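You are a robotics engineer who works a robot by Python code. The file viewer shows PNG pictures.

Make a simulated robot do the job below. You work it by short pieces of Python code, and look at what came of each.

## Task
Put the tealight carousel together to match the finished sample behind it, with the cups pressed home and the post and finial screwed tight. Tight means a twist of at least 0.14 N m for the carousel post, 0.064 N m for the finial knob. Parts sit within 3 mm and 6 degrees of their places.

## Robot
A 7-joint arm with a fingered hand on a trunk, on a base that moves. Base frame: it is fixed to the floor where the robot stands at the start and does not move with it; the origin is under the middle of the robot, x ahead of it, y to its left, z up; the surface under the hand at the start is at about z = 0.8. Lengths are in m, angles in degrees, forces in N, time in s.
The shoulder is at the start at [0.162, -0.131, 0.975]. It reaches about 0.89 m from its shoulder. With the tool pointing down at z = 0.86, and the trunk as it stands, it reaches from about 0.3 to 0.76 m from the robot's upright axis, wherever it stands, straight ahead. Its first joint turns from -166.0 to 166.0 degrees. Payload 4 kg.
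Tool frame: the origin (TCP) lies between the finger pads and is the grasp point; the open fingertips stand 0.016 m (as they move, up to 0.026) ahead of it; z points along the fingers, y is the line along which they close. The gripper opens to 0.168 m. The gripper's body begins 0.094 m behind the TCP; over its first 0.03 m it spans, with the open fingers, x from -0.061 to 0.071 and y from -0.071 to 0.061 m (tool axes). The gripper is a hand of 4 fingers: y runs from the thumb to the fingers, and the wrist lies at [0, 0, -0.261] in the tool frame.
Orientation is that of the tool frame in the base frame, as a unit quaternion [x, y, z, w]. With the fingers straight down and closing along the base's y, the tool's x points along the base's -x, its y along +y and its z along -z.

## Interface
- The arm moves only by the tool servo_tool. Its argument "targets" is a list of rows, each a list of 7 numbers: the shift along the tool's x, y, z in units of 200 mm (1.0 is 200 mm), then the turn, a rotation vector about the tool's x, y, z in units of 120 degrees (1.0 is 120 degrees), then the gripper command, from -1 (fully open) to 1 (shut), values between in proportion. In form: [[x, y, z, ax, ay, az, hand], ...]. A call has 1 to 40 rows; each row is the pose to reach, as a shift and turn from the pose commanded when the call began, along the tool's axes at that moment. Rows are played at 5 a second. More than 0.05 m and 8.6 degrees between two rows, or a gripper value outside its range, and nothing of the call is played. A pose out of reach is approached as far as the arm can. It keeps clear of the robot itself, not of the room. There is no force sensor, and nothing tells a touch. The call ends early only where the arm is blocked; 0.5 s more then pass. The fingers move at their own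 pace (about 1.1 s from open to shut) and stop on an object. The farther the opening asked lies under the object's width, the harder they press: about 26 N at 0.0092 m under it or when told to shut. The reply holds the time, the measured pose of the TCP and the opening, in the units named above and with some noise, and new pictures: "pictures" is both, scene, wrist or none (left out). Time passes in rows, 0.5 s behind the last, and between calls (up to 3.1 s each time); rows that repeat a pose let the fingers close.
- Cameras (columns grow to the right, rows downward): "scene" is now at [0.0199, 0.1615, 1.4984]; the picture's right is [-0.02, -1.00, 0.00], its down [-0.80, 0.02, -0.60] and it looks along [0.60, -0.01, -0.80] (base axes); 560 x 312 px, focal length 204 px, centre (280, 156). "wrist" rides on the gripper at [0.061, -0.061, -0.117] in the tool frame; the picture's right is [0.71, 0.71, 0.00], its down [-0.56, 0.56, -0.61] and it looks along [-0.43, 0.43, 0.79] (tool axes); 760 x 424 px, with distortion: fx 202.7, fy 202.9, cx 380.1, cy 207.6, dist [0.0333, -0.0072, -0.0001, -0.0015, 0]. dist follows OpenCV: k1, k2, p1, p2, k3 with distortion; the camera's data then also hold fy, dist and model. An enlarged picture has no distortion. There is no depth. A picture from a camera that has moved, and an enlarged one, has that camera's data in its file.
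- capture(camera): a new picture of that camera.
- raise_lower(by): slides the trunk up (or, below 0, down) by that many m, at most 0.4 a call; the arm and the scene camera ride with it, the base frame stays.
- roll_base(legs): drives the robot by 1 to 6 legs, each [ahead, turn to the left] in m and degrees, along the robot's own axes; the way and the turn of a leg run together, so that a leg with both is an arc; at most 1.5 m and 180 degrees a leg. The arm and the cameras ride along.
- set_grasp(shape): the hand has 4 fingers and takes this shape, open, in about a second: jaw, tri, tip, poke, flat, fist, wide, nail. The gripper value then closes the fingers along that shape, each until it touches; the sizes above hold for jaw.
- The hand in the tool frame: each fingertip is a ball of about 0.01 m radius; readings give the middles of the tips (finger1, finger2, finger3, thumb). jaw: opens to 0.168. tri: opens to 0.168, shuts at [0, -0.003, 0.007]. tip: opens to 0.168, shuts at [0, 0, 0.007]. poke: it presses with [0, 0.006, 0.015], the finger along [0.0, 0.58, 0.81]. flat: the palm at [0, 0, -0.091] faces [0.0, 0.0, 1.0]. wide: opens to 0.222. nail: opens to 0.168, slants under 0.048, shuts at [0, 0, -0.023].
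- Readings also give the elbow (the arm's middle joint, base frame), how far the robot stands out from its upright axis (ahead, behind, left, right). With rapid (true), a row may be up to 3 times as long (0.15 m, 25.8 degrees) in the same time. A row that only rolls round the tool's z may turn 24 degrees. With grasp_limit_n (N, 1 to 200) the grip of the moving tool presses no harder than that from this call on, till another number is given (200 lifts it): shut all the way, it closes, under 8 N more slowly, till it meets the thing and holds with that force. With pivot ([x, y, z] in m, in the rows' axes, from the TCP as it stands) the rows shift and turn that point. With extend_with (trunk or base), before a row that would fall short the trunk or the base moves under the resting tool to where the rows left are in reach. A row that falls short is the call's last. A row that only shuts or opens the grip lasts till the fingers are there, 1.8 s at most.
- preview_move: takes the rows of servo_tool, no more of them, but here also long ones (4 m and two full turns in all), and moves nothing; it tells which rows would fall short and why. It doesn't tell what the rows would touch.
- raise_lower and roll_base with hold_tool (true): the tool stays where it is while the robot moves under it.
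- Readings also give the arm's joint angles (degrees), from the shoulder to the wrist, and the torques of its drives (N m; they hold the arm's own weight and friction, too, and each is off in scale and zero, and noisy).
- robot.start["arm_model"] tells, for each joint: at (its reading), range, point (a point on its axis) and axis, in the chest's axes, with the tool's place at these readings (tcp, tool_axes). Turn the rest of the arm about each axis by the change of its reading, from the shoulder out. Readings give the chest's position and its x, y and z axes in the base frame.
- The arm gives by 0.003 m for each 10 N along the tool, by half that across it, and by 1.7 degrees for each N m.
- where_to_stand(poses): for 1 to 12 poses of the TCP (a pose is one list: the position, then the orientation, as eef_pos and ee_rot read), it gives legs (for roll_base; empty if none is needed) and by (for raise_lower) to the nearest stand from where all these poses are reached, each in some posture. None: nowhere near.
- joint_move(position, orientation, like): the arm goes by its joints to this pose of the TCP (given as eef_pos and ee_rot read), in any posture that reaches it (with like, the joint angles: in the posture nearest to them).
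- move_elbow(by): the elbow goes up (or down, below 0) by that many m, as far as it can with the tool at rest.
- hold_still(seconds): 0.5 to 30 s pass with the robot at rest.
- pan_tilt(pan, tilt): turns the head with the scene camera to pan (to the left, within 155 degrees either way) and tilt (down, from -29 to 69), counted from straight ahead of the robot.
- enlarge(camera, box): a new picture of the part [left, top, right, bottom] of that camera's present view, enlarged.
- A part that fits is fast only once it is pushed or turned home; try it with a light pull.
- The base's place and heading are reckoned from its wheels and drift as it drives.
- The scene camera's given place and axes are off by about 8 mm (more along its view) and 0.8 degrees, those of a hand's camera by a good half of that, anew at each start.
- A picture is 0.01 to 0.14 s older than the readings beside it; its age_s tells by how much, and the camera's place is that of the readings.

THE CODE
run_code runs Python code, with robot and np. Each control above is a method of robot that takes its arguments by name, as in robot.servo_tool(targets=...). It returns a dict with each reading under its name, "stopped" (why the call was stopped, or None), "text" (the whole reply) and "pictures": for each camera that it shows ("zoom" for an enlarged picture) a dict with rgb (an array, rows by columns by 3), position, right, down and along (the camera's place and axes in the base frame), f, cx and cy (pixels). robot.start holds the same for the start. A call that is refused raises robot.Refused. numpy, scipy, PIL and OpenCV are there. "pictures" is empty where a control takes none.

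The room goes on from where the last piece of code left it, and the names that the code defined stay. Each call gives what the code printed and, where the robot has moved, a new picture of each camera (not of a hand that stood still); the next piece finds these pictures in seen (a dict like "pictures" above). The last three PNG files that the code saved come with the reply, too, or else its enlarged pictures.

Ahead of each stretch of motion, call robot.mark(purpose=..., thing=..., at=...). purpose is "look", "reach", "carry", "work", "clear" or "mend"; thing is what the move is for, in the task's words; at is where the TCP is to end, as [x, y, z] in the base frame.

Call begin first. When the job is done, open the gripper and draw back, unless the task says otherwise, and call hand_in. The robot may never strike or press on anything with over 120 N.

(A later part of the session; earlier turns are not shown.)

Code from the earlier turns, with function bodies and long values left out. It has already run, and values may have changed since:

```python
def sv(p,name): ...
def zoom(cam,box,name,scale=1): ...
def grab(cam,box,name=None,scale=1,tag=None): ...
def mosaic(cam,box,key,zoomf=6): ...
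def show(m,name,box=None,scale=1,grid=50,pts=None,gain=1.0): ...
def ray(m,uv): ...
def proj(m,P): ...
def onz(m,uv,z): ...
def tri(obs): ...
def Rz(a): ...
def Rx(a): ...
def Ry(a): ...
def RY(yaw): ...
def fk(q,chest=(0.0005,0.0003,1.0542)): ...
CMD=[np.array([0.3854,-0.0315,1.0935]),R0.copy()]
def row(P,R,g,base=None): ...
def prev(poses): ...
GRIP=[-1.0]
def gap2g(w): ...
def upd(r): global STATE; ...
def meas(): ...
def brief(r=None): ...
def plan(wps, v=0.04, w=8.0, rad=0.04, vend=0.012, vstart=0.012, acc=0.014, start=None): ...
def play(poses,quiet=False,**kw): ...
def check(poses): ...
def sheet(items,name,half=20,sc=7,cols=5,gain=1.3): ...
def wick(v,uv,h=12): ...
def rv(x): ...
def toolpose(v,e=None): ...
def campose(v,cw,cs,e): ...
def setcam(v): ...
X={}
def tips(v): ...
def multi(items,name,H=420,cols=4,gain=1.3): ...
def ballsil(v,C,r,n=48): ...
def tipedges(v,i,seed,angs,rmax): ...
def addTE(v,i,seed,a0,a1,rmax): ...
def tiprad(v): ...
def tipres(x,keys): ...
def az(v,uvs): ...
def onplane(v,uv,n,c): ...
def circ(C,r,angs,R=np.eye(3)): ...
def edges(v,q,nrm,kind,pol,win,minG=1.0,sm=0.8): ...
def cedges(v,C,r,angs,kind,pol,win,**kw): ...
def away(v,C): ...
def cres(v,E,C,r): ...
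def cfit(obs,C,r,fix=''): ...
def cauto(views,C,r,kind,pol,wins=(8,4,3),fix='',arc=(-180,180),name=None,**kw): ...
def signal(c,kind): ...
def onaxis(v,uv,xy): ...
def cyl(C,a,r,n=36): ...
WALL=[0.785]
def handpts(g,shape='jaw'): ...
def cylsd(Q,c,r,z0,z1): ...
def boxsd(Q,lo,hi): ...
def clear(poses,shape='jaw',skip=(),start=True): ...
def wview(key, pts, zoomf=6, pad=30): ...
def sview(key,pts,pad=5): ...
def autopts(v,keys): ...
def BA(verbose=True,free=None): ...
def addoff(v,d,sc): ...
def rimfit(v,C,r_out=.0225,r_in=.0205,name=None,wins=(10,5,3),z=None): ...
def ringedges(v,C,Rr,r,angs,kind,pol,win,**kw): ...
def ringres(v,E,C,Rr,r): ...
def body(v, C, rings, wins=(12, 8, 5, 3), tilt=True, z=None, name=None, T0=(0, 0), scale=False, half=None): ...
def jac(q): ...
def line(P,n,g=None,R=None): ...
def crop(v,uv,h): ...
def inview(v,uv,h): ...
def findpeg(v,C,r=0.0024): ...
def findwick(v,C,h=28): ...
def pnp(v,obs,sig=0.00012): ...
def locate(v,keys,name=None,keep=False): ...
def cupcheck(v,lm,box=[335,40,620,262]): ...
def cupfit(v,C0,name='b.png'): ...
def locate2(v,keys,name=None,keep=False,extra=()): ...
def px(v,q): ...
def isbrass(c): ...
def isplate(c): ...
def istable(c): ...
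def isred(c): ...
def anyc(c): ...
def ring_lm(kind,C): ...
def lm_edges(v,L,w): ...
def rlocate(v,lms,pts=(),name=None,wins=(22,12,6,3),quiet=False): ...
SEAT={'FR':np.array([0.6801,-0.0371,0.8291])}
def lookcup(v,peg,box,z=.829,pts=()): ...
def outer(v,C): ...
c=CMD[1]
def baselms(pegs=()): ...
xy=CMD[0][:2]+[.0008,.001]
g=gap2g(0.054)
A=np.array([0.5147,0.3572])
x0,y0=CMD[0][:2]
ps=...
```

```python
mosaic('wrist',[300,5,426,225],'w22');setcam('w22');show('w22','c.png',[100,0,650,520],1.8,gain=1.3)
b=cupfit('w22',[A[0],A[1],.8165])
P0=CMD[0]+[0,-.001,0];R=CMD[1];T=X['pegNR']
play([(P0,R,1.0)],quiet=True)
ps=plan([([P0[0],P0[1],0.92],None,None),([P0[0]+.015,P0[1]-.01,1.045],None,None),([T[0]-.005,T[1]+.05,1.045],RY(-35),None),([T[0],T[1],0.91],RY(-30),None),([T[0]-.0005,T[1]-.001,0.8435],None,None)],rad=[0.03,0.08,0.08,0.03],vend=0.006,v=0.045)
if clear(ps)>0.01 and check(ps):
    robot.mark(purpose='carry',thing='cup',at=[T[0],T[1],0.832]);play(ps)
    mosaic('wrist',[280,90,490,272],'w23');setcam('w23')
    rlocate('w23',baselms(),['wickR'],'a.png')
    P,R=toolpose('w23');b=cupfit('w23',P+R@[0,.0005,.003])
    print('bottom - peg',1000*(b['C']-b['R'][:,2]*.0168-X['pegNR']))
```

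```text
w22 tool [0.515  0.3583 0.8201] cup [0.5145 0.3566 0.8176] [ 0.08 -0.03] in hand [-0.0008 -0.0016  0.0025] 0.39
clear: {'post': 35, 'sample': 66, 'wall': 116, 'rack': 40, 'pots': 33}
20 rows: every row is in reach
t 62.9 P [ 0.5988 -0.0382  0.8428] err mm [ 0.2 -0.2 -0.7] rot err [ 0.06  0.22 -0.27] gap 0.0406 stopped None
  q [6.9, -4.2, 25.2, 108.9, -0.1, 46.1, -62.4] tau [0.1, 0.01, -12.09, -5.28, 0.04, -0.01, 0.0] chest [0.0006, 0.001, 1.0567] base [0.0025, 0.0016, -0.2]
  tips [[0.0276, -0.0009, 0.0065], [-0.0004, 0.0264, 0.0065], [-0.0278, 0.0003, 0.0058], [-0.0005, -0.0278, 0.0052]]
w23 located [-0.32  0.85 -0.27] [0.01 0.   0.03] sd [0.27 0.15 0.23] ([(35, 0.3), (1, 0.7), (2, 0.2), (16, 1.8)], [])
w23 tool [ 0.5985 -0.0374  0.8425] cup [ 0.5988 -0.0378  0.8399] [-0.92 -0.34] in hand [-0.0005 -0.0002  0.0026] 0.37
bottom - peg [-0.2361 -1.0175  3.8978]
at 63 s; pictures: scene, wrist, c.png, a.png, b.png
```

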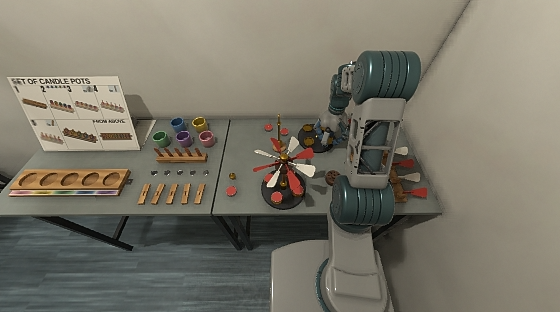

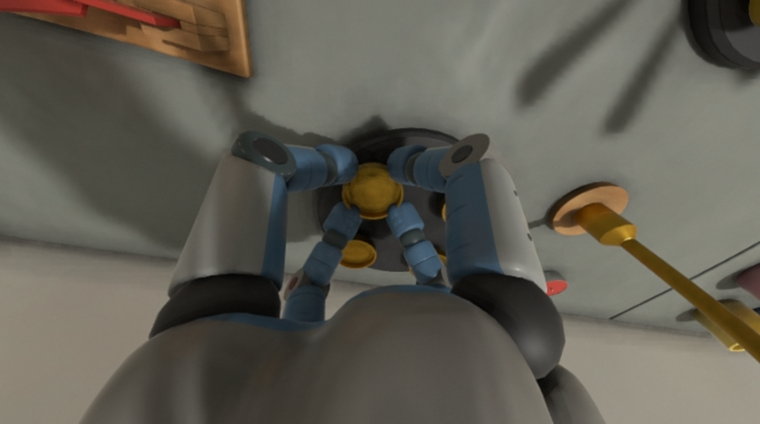

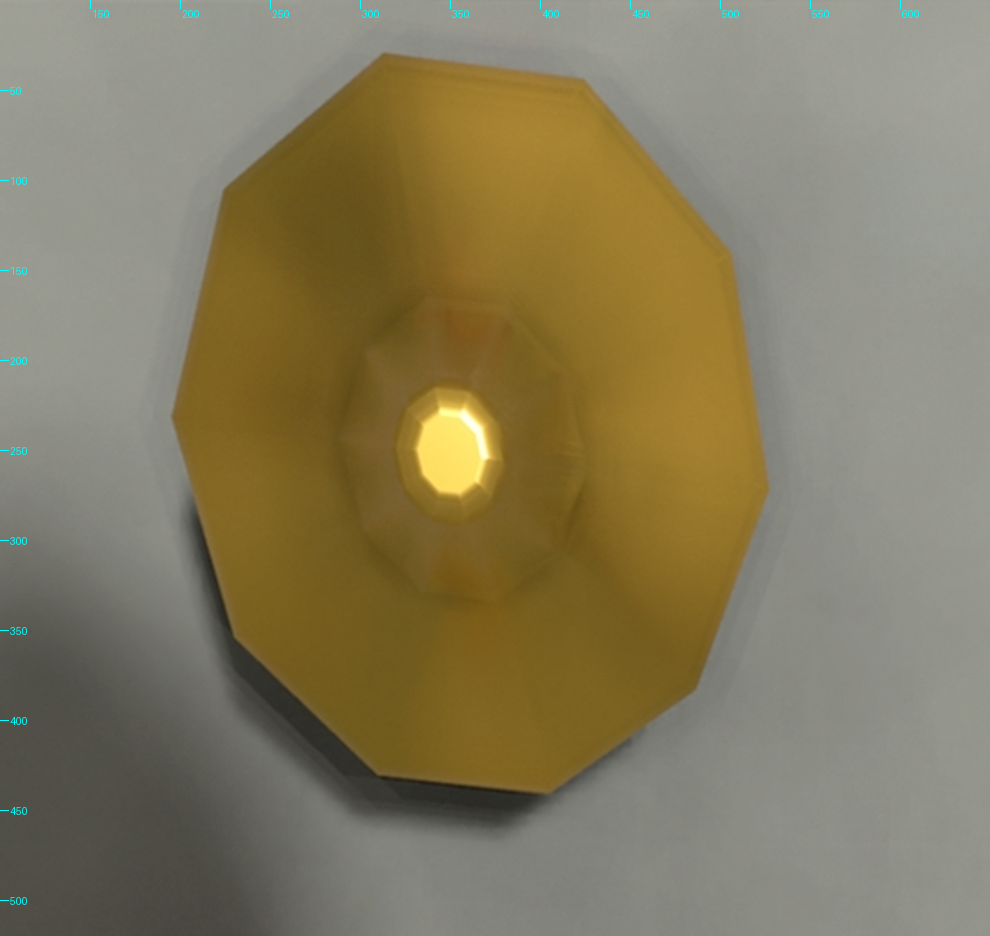

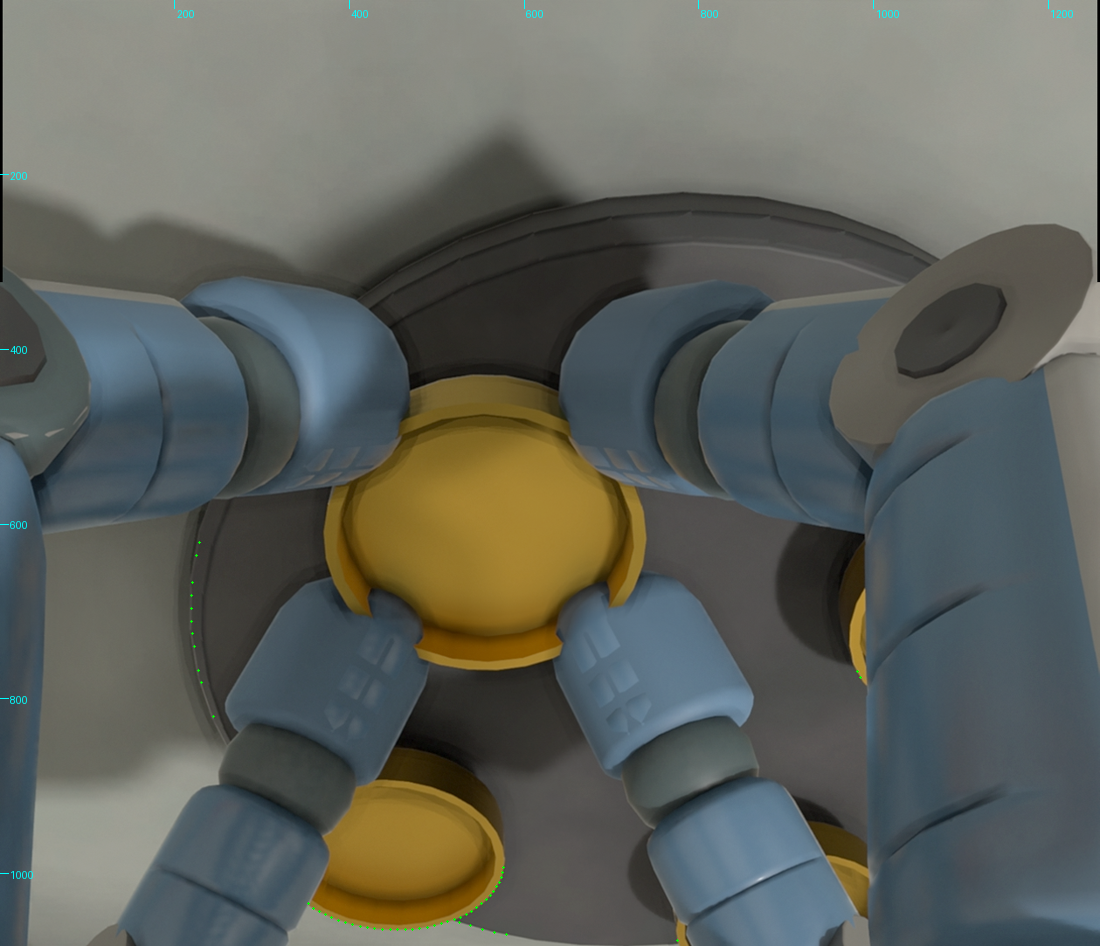

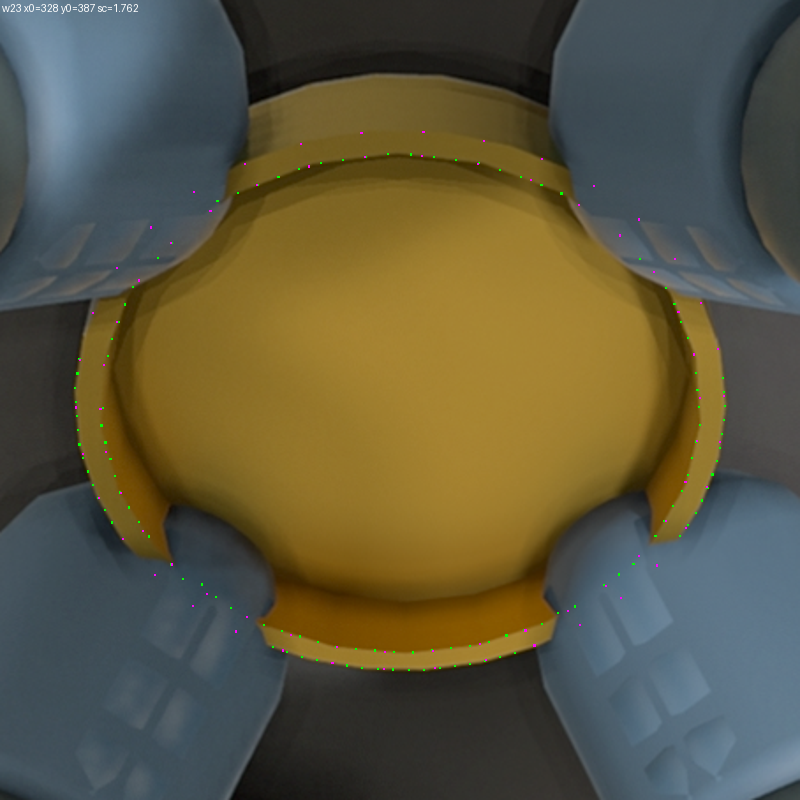

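```python
robot.mark(purpose='work',thing='cup',at=[0.599,-0.037,0.831])
xy=CMD[0][:2]+[.0004,.001];c=CMD[1]
play([(np.array([*xy,z]),c,1.0) for z in(0.8415,0.838,0.834,0.830,0.824,0.818,0.8135)])
b=lookcup('w24','pegNR',[300,150,426,290]);print(outer('w24',SEAT['FR']))
if abs(b['C'][2]-.829)<.0012 and np.abs(b['tilt']).max()<1:
    play([(np.array([*xy,z]),c,1.0) for z in(0.821,0.828,0.831,0.8327)])
    b=lookcup('w25','pegNR',[300,150,426,290]);print(outer('w25',SEAT['FR']))
```

```text
t 64.7 P [ 0.5995 -0.0378  0.8289] err mm [ 0.5 -0.8 15.4] rot err [ 0.32 -0.56 -0.13] gap 0.0418 stopped None
  q [7.1, -4.2, 27.4, 109.4, -0.3, 42.9, -62.5] tau [0.94, 0.18, -0.79, 0.97, 0.11, -1.19, 0.01] chest [-0.0029, -0.001, 1.0552] base [0.0024, 0.0016, -0.2]
  tips [[0.0276, -0.0009, 0.0065], [0.0006, 0.0267, 0.0064], [-0.0278, 0.0003, 0.0058], [-0.0005, -0.0278, 0.0052]]
w24 located [-0.42  1.15 -0.24] [-0.02  0.02  0.02] sd [0.36 0.14 0.25] ([(36, 0.1), (4, 0.5), (22, 2.0)], [])
w24 tool [ 0.5991 -0.0366  0.8287] cup [ 0.5995 -0.037   0.8286] [ 0.28 -0.02] in hand [-0.0005 -0.0001  0.0001] 0.4
(array([ 0.6813, -0.0369,  0.8283]), 0.08)
t 65.6 P [ 0.5983 -0.0379  0.8327] err mm [-0.7 -0.9  0. ] rot err [ 0.36  0.02 -0.38] gap 0.0415 stopped None
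  q [7.1, -4.2, 26.6, 109.3, -0.5, 44.2, -62.3] tau [0.5, 0.27, -13.49, -6.41, 0.04, -0.26, -0.05] chest [-0.0003, -0.0, 1.0539] base [0.0026, 0.0016, -0.2]
  tips [[0.0276, -0.0009, 0.0065], [0.0, 0.0257, 0.0057], [-0.0278, 0.0003, 0.0058], [-0.0005, -0.0278, 0.0052]]
w25 located [-0.24  1.15 -0.72] [-0.02  0.04  0.02] sd [0.31 0.12 0.22] ([(36, 0.2), (7, 0.4), (31, 1.3)], [])
w25 tool [ 0.5981 -0.0368  0.832 ] cup [ 0.5984 -0.0372  0.8295] [-0.01  0.04] in hand [-0.0006 -0.0002  0.0025] 0.38
(array([ 0.6799, -0.0372,  0.8292]), 0.08)
at 66 s; pictures: scene, wrist, a.png, b.png
```

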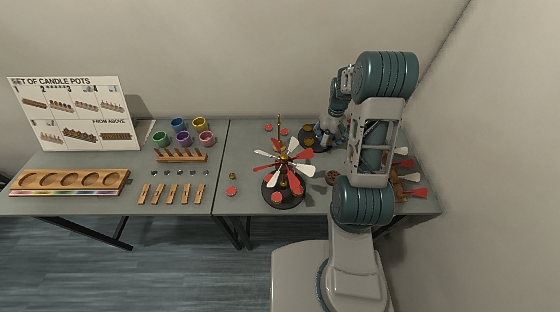

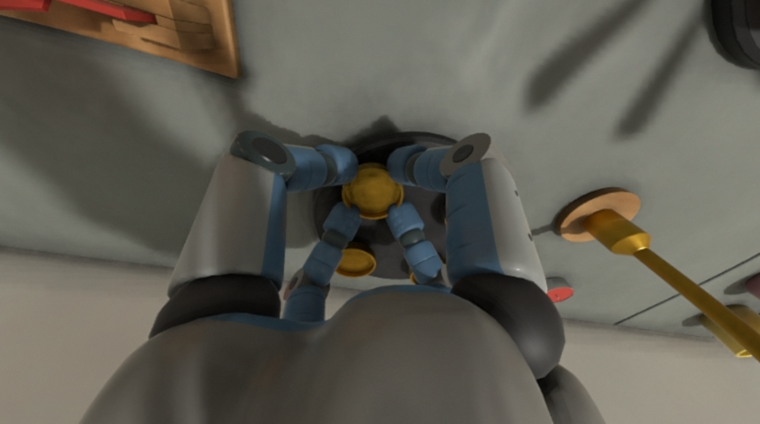

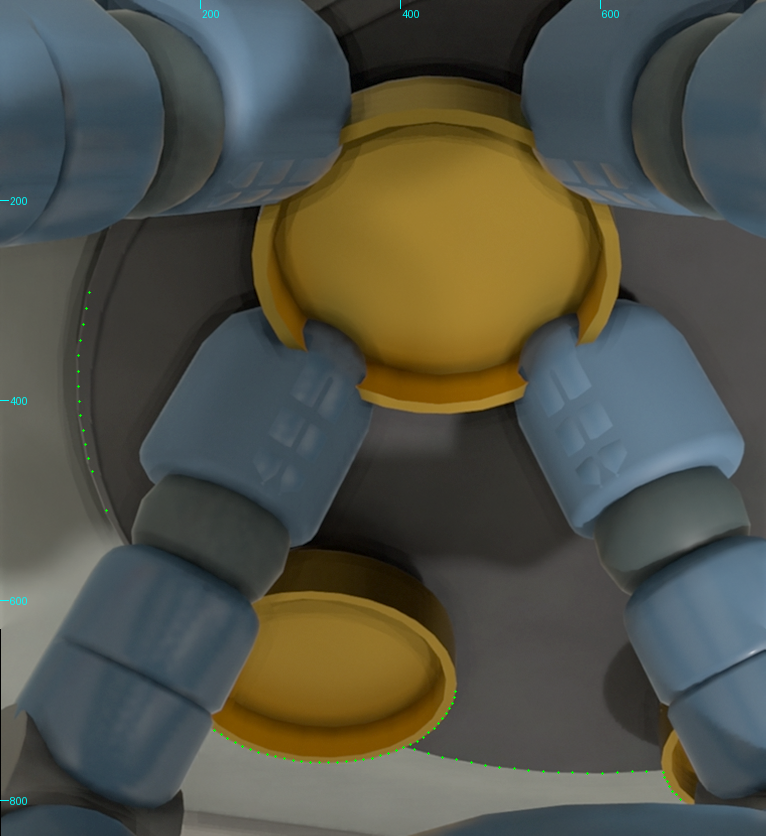

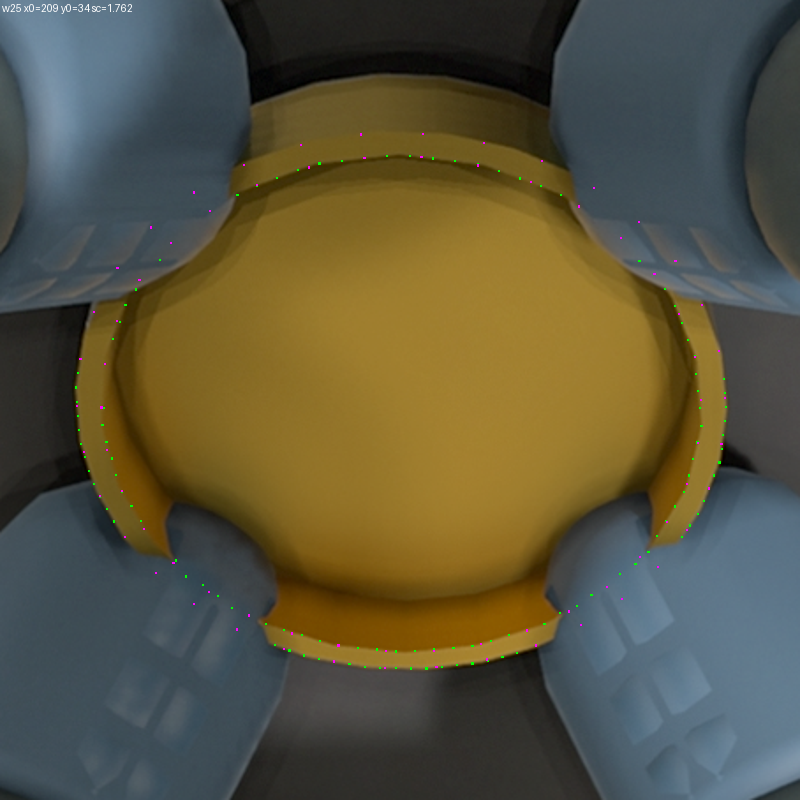

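```python
SEAT['NR']=np.array([0.5993,-0.037,0.8291])
L=[az('w1',[(33,694.5),(653,586)]),az('s0',[(1155.4,82),(1177,47)]),az('w2b',[(1,395.5),(260,205)])]
A_=np.array([[-np.sin(a.mean()),np.cos(a.mean())] for o,a in L]);b_=np.array([n@o for n,(o,a) in zip(A_,L)])
cc=np.linalg.lstsq(A_,b_,rcond=None)[0];print('wall corner',cc,A_@cc-b_);WALL[0]=cc[0]
print('table edge',onz('w1',(651,613),.8),onz('w1',(1500,1135),.8),onz('s0',(700,79),.8),onz('s0',(250,82),.8))
for k in 'ABCR': print(k,X['wick'+k])
T=X['wickR']
for off in(.023,.026):
    clear([(np.array([T[0]-off,T[1],z]),RY(-45),gap2g(.074)) for z in(.819,.85)],start=False)
ps=plan([([CMD[0][0],CMD[0][1],0.868],None,gap2g(.056)),([T[0]-.035,T[1],0.868],RY(-45),gap2g(.074)),([T[0]-.0255,T[1],0.84],None,None),([T[0]-.0255,T[1],0.819],None,None)],rad=0.025,vend=0.006,v=0.035);check(ps)
```

```text
wall corner [ 0.7803 -0.4202] [ 0. -0.  0.]
table edge [ 0.7705 -0.4067  0.8   ] [ 0.7712 -0.2041  0.8   ] [ 0.7714 -0.0361  0.8   ] [0.7719 0.3343 0.8   ]
A [0.671  0.1486 0.8181]
B [0.6988 0.2221 0.8182]
C [0.3713 0.3519 0.8181]
R [ 0.7323 -0.1714  0.8182]
clear: {'post': 277, 'sample': 274, 'wall': (3, [0.71, -0.17, 0.83]), 'rack': 85, 'pots': 543}
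clear: {'post': 276, 'sample': 272, 'wall': (6, [0.71, -0.17, 0.83]), 'rack': 83, 'pots': 543}
11 rows: every row is in reach
at 66 s; pictures: scene, wrist
```

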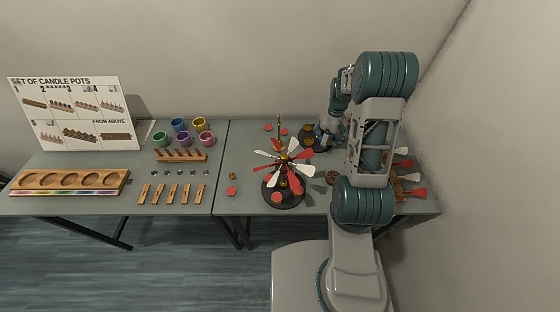

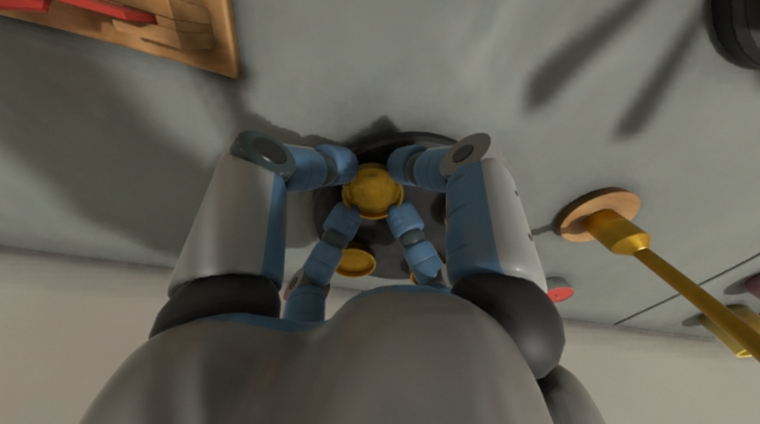

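```python
g=gap2g(0.054)
robot.mark(purpose='clear',thing='cup',at=[0.6,-0.04,0.868])
play([(CMD[0]-[0,0,.003],c,1.0),(CMD[0]-[0,0,.003],c,g)],quiet=True)
ps=plan([([CMD[0][0],CMD[0][1],0.87],None,gap2g(.056)),([T[0]-.04,T[1],0.868],RY(-45),gap2g(.074)),([T[0]-.0265,T[1],0.842],None,None),([T[0]-.026,T[1],0.819],None,None)],rad=0.025,vend=0.006,v=0.035)
if clear(ps)>0.004 and check(ps):
    robot.mark(purpose='reach',thing='tealight',at=[T[0]-.026,T[1],0.819]);play(ps)
    mosaic('wrist',[290,150,470,330],'w26');setcam('w26');locate2('w26',['wickR']);show('w26','a.png',gain=1.3,grid=100)
    print('tool',toolpose('w26')[0])
```

```text
clear: {'post': 135, 'sample': 119, 'wall': (6, [0.71, -0.17, 0.82]), 'rack': (22, [0.6, -0.04, 0.83]), 'pots': 402}
10 rows: every row is in reach
t 69.2 P [ 0.7052 -0.1701  0.8186] err mm [-1.1  1.3 -0.4] rot err [ 0.21 -0.09  0.33] gap 0.074 stopped None
  q [13.9, 1.3, 53.6, 64.4, -0.4, 62.0, -60.0] tau [0.21, 0.03, -16.6, -5.47, 0.01, -0.04, 0.01] chest [-0.0006, -0.0001, 1.0543] base [0.0025, 0.0016, -0.2]
  tips [[0.0453, -0.0005, 0.0071], [-0.0002, 0.0461, 0.0065], [-0.0455, 0.0001, 0.0051], [-0.0002, -0.0456, 0.0074]]
w26 located [ 1.63 -0.32  1.  ] [-0.02 -0.03 -0.02] {'wickR': 0.9} []
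tool [ 0.7068 -0.1704  0.8196]
at 69 s; pictures: scene, wrist, a.png
```

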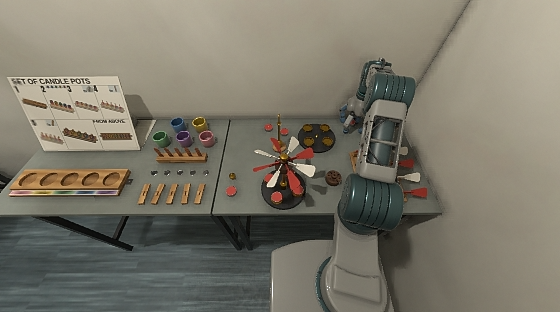

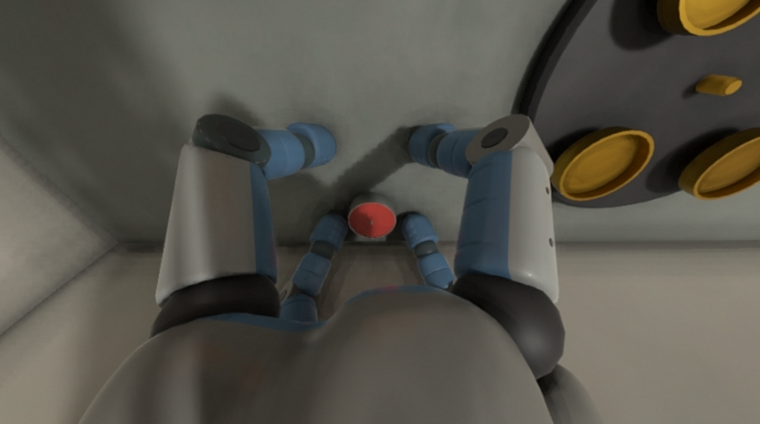

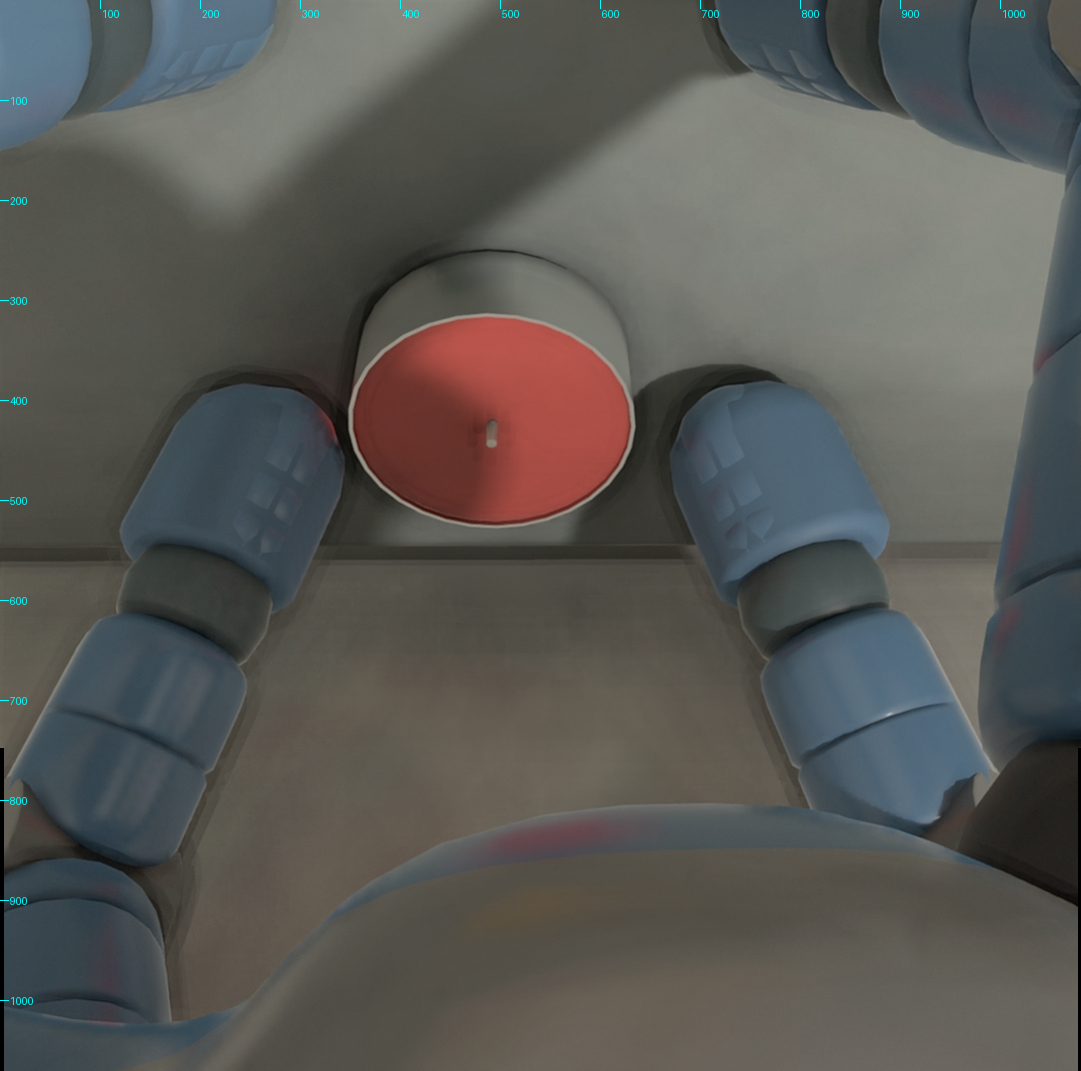

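```python
P0=CMD[0]+[0,-.0005,-.0005]
play([(P0,CMD[1],gap2g(.062)),(P0,CMD[1],gap2g(.05))],grasp_limit_n=12)
TL=[(0,.01845,np.arange(-180,180,4),'red',-1,20)]
print(body('w26',X['wickR']-[0,0,.003],TL,wins=(10,5,3)))
def tlfit(v,C0,name='b.png'):
    b=body(v,C0,TL,tilt=False,wins=(30,20,10,6));b=body(v,b['C'],TL,wins=(8,5,3),name=name);P,R=toolpose(v);b['held']=R.T@(b['C']-P)
    print(v,'tool',P,'tealight',b['C'],b['tilt'],'in hand',b['held'],b['res']);return b
mosaic('wrist',[315,180,441,250],'w27');setcam('w27');b=tlfit('w27',X['wickR']-[.002,0,.003])
```

```text
t 71.2 P [ 0.7072 -0.1712  0.8198] err mm [0.9 0.7 1.3] rot err [ 0.21 -0.09  0.33] gap 0.0502 stopped None
  q [14.0, 1.3, 53.6, 64.3, -0.4, 61.9, -60.1] tau [0.36, -0.06, -16.18, -5.2, -0.12, -0.1, -0.02] chest [-0.0007, -0.0001, 1.0543] base [0.0025, 0.0016, -0.2]
  tips [[0.0321, 0.0, 0.0054], [0.0008, 0.0374, 0.0073], [-0.038, 0.0007, 0.0072], [0.0, -0.0337, 0.0063]]
{'C': array([ 0.7333, -0.172 ,  0.8151]), 'tilt': array([ 0.01, -0.46]), 'R': array([[ 1.    , -0.    , -0.008 ],
       [-0.    ,  1.    , -0.0002],
       [ 0.008 ,  0.0002,  1.    ]]), 's': np.float64(1.0), 'res': 0.16}
w27 tool [ 0.7072 -0.1712  0.8198] tealight [ 0.7318 -0.1713  0.8149] [-0.05 -0.3 ] in hand [-0.0176  0.0171  0.005 ] 0.15
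at 71 s; pictures: scene, wrist, b.png
```

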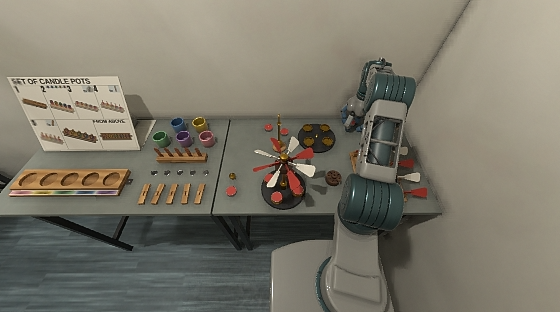

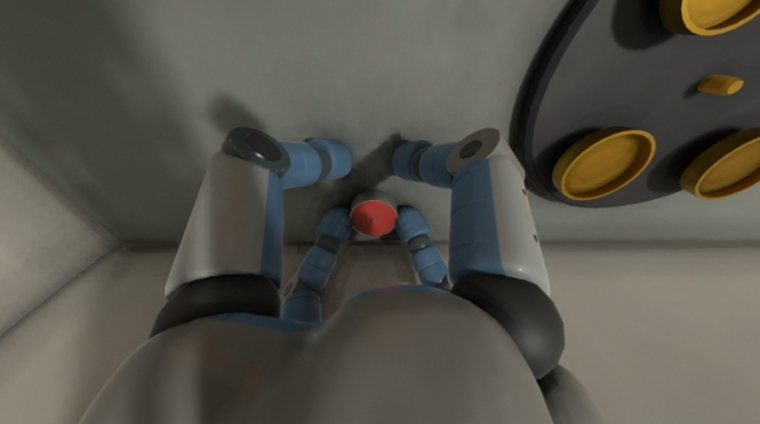

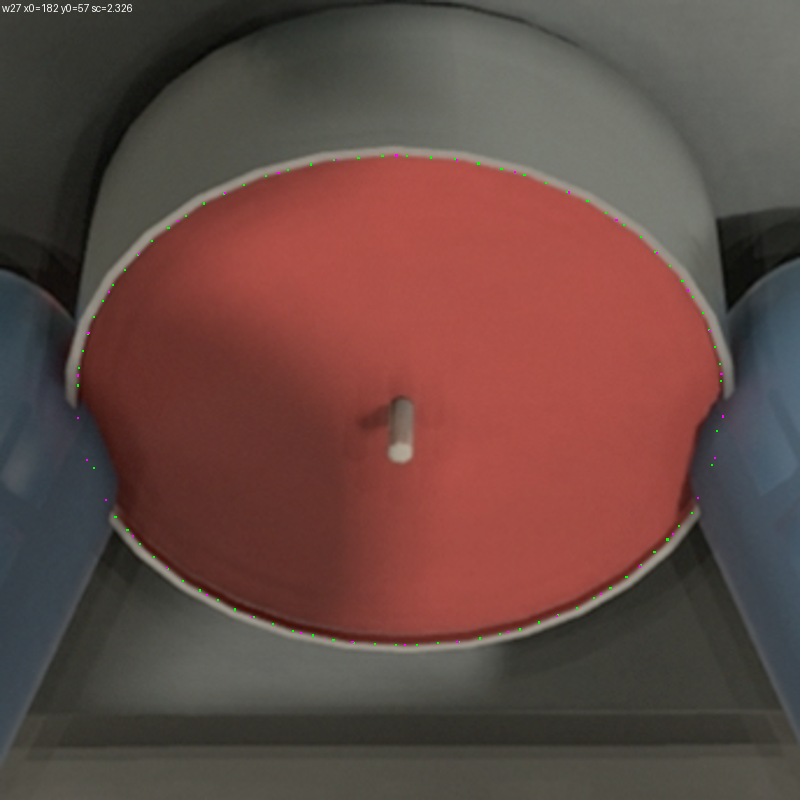

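```python
held=b['held'];T=SEAT['NR'];tg=T[:2]-(CMD[1]@held)[:2];x0,y0=CMD[0][:2]
ps=plan([([x0-.004,y0,0.865],None,None),([0.63,-0.06,0.872],None,None),([*tg,0.872],None,None),([*tg,0.8535],None,None)],rad=0.025,vend=0.006,v=0.03,vstart=0.006,acc=0.01)
if clear(ps)>0.004 and check(ps):
    robot.mark(purpose='carry',thing='tealight',at=[*tg,0.844]);play(ps)
    mosaic('wrist',[300,150,480,290],'w28');setcam('w28')
    rlocate('w28',baselms(),[],'a.png');P,R=toolpose('w28');b=tlfit('w28',P+R@held)
    print('bottom - cup',1000*(b['C']-b['R'][:,2]*.015-T))
```

```text
clear: {'post': 137, 'sample': 88, 'wall': (10, [0.71, -0.17, 0.82]), 'rack': 40, 'pots': 414}
12 rows: every row is in reach
t 74.0 P [ 0.5751 -0.0363  0.8535] err mm [0.3 0.4 0. ] rot err [0.09 0.21 0.18] gap 0.0504 stopped None
  q [2.8, 1.8, 19.5, 115.0, -0.1, 45.6, -49.7] tau [0.85, 0.05, -10.8, -4.72, -0.08, 0.0, -0.04] chest [-0.0005, -0.0, 1.0538] base [0.0025, 0.0016, -0.2]
  tips [[0.0337, 0.0, 0.0071], [-0.0006, 0.0368, 0.007], [-0.0354, -0.0003, 0.0067], [0.0001, -0.0341, 0.0079]]
w28 located [0.11 0.59 0.32] [-0.   -0.01  0.01] sd [0.2  0.12 0.2 ] ([(47, 0.1), (9, 0.1), (1, 1.1), (15, 0.3)], [])
w28 tool [ 0.5752 -0.0357  0.8538] tealight [ 0.5988 -0.0356  0.849 ] [-0.13  0.16] in hand [-0.0167  0.0167  0.0047] 0.15
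bottom - cup [-0.5419  1.3239  4.9189]
at 74 s; pictures: scene, wrist, a.png, b.png
```

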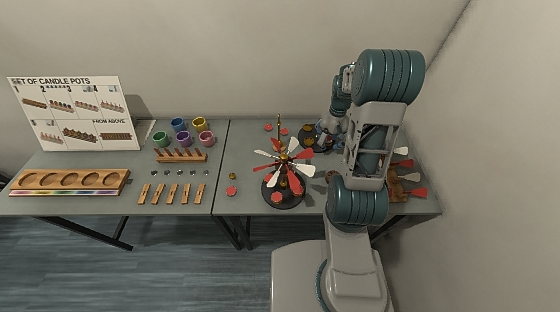

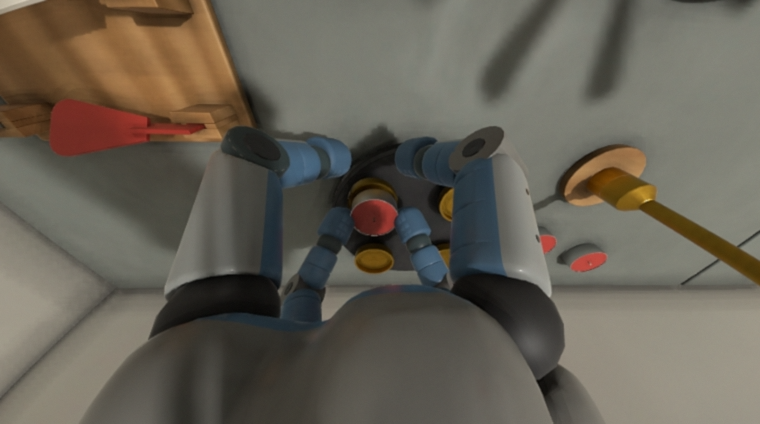

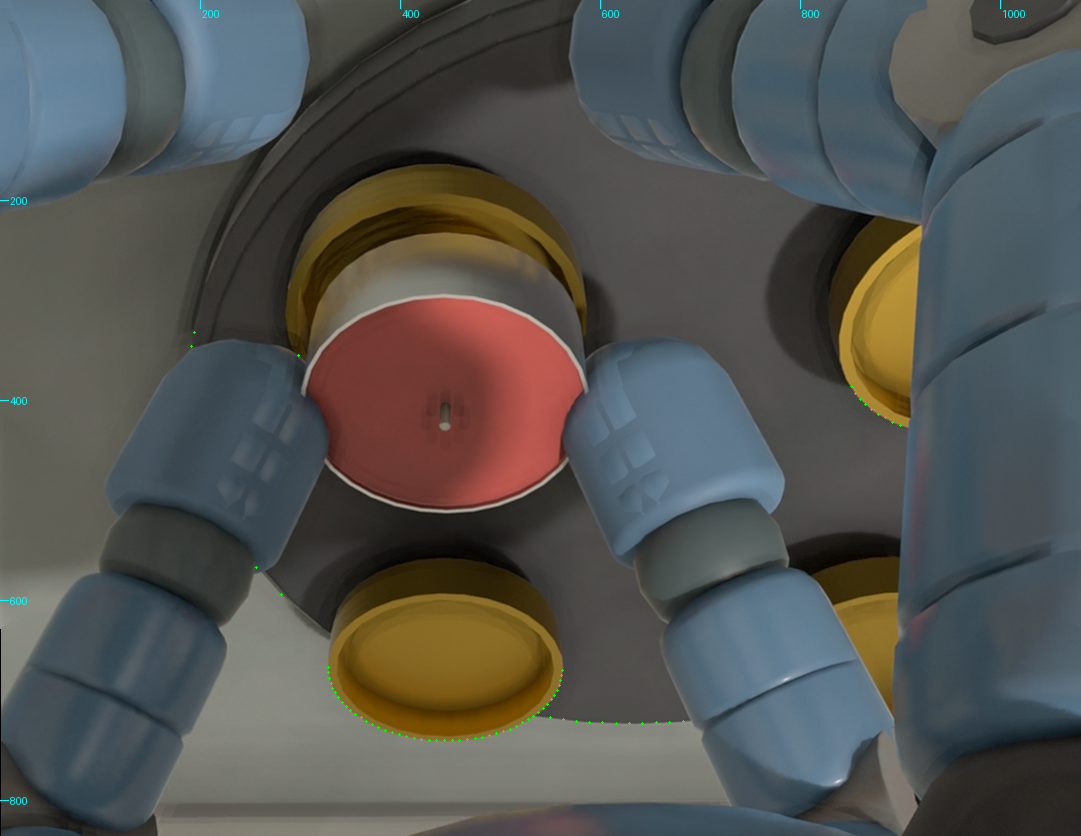

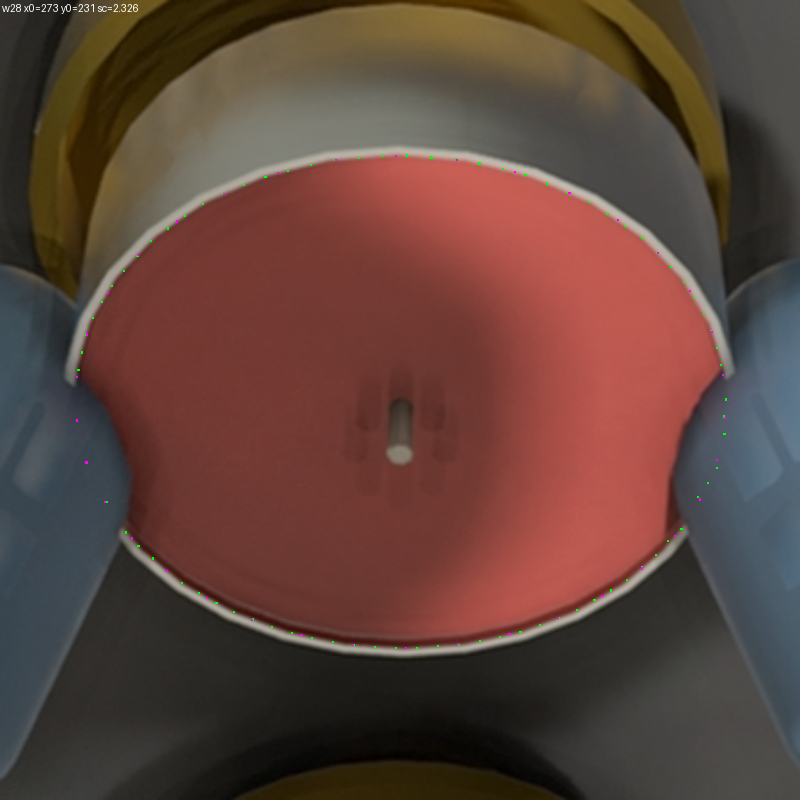

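```python
xy=CMD[0][:2]+[.0005,-.0015];c=CMD[1];g=GRIP[0]
play([(np.array([*xy,z]),c,g) for z in(0.852,0.849,0.8455,0.8422)])
mosaic('wrist',[305,150,431,290],'w29');setcam('w29')
rlocate('w29',baselms(),[]);P,R=toolpose('w29');b=tlfit('w29',P+R@b['held']);print('top - cup',1000*(b['C']-T))
```

```text
t 75.3 P [ 0.5769 -0.038   0.8434] err mm [1.6 0.2 1.2] rot err [0.09 0.21 0.18] gap 0.0498 stopped None
  q [3.1, 1.8, 21.2, 115.0, -0.1, 43.7, -49.9] tau [0.7, 0.22, -10.65, -4.04, 0.03, -0.04, 0.0] chest [-0.0006, -0.0, 1.0538] base [0.0025, 0.0016, -0.2]
  tips [[0.0337, 0.0, 0.0071], [-0.0006, 0.0368, 0.007], [-0.0354, -0.0003, 0.0067], [0.0001, -0.0341, 0.0079]]
w29 located [-0.03  0.32 -0.13] [ 0.01 -0.02  0.02] sd [0.39 0.13 0.26] ([(47, 0.1), (17, 0.5)], [])
w29 tool [ 0.5769 -0.0377  0.8433] tealight [ 0.6002 -0.0376  0.8382] [0.49 0.1 ] in hand [-0.0165  0.0166  0.005 ] 0.16
top - cup [ 0.9485 -0.5707  9.0819]
at 75 s; pictures: scene, wrist, b.png
```

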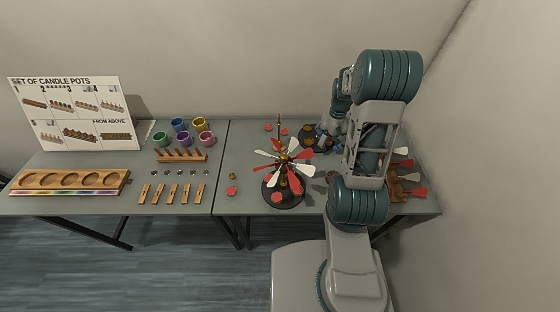

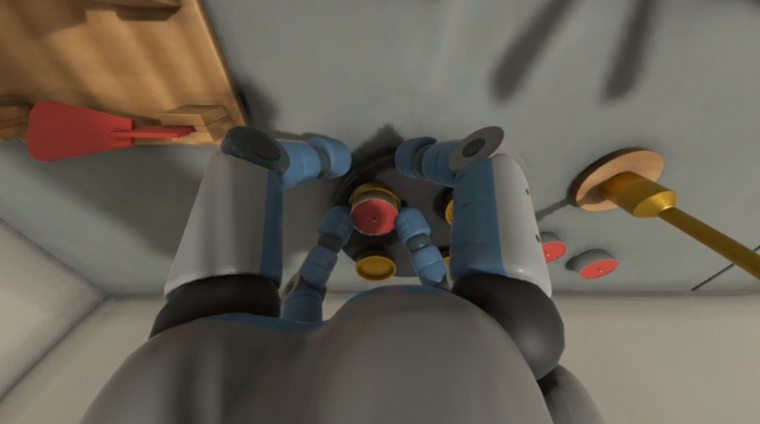

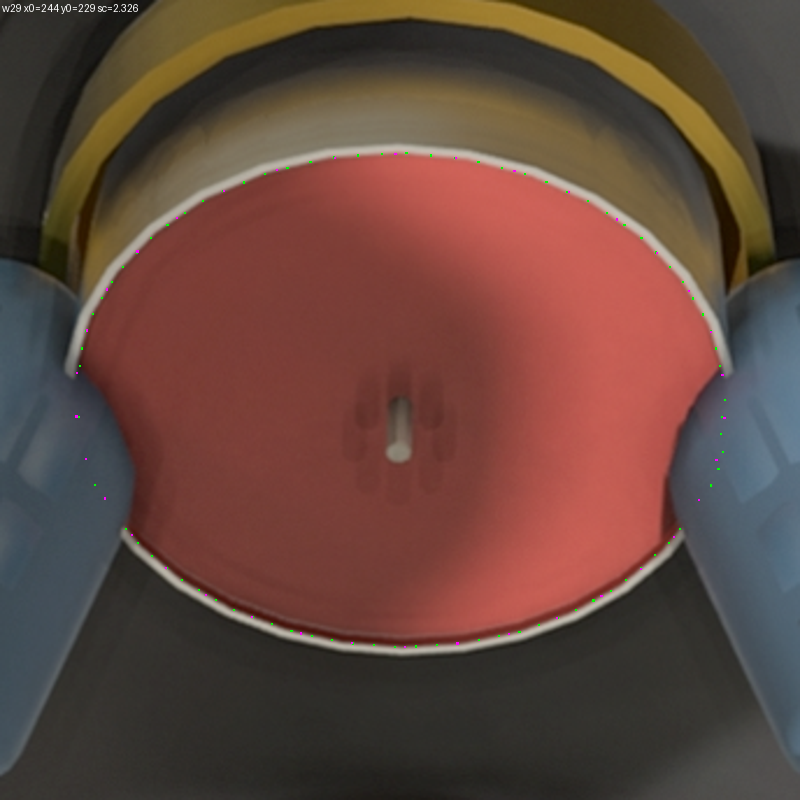

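```python
TLS={'NR':b['C'].copy()}
g=gap2g(0.068);robot.mark(purpose='clear',thing='tealight',at=[0.576,-0.038,0.88])
play([(CMD[0],c,g)],quiet=True)
A=X['wickA'];x0,y0=CMD[0][:2]
ps=plan([([x0,y0,0.885],None,None),([0.665,0.0,0.89],RY(5),gap2g(.058)),([0.682,0.07,0.885],RY(32),None),([A[0]+.006,A[1]-.004,0.872],RY(35),None),([A[0]+.001,A[1],0.84],None,None),([A[0]+.0005,A[1],0.8195],None,None)],rad=0.025,vend=0.006)
if clear(ps)>0.01 and check(ps):
    robot.mark(purpose='reach',thing='tealight',at=[A[0],A[1],0.819]);play(ps)
```

```text
clear: {'post': (14, [0.67, 0.15, 0.83]), 'sample': 89, 'wall': (24, [0.68, 0.05, 0.89]), 'rack': 34, 'pots': 218}
17 rows: every row is in reach
t 80.5 P [0.6715 0.1491 0.82  ] err mm [0.  0.5 0.5] rot err [-0.03  0.11 -0.31] gap 0.0581 stopped None
  q [-1.7, -16.1, 45.6, 78.9, -0.1, 55.7, -106.9] tau [0.45, 0.06, -15.92, -5.35, -0.04, -0.05, -0.02] chest [-0.0004, -0.0, 1.0538] base [0.0025, 0.0016, -0.2]
  tips [[0.0391, 0.0002, 0.0074], [-0.0001, 0.0389, 0.0071], [-0.0381, 0.0001, 0.0055], [0.0, -0.038, 0.0066]]
at 80 s; pictures: scene, wrist
```

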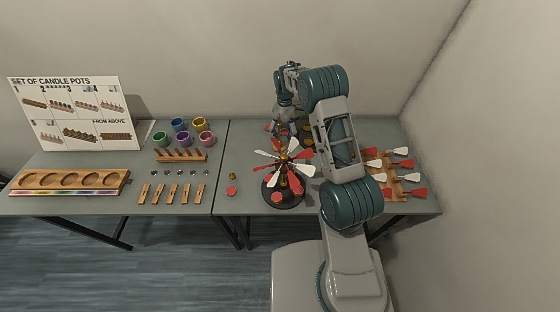

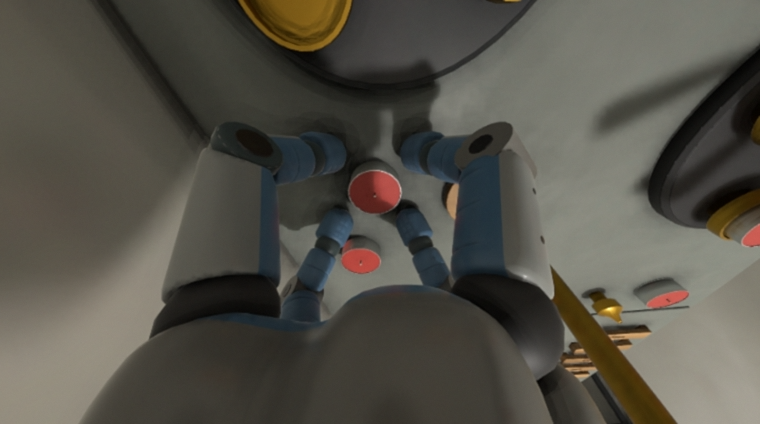

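```python
def tl_hover(v,T,box=[305,130,431,290],pts=()):
    mosaic('wrist',box,v);setcam(v)
    lms=baselms()+[dict(ring_lm('cup',T),side='all',out=isbrass,kind='lum',pol=-1,step=6,sig=3,wmax=6)][:0]
    rlocate(v,lms,pts,'a.png');P,R=toolpose(v);b=tlfit(v,P+R@[0,0,.004])
    d=b['C']-b['R'][:,2]*.015-T;print('bottom - cup',1000*d);return b,d
P0=CMD[0]-[0,0,.0005];R=CMD[1];T=SEAT['FR']
play([(P0,R,1.0)],quiet=True,grasp_limit_n=12)
ps=plan([([P0[0]+.004,P0[1],0.875],None,None),([T[0],T[1],0.875],None,None),([T[0],T[1],0.8535],None,None)],rad=0.03,vend=0.006)
if clear(ps)>0.01 and check(ps):
    robot.mark(purpose='carry',thing='tealight',at=[T[0],T[1],0.843]);play(ps)
    b,d=tl_hover('w30',T,[305,130,470,290])
```

```text
clear: {'post': (14, [0.67, 0.15, 0.83]), 'sample': 120, 'wall': 35, 'rack': 94, 'pots': 235}
10 rows: every row is in reach
t 84.5 P [ 0.6809 -0.0369  0.8515] err mm [ 0.8  0.2 -2. ] rot err [-0.03  0.11 -0.31] gap 0.0338 stopped None
  q [12.2, -11.9, 40.1, 81.5, 0.0, 58.6, -125.2] tau [0.83, -0.26, -15.2, -5.37, 0.1, -0.09, -0.01] chest [-0.0006, -0.0001, 1.0538] base [0.0025, 0.0016, -0.2]
  tips [[0.0239, 0.0005, 0.0067], [0.0, 0.0251, 0.0066], [-0.0271, -0.0002, 0.0065], [-0.0001, -0.0242, 0.0056]]
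w30 located [ 0.39 -0.76 -0.14] [0.01 0.   0.01] sd [0.14 0.35 0.28] ([(2, 0.4), (35, 0.2), (14, 1.2), (11, 1.5)], [])
w30 tool [ 0.6813 -0.0377  0.8514] tealight [ 0.6824 -0.0355  0.8473] [-0.49 -0.21] in hand [-0.0022  0.0012  0.0041] 0.27
bottom - cup [2.3941 1.5181 3.1695]
at 85 s; pictures: scene, wrist, a.png, b.png
```

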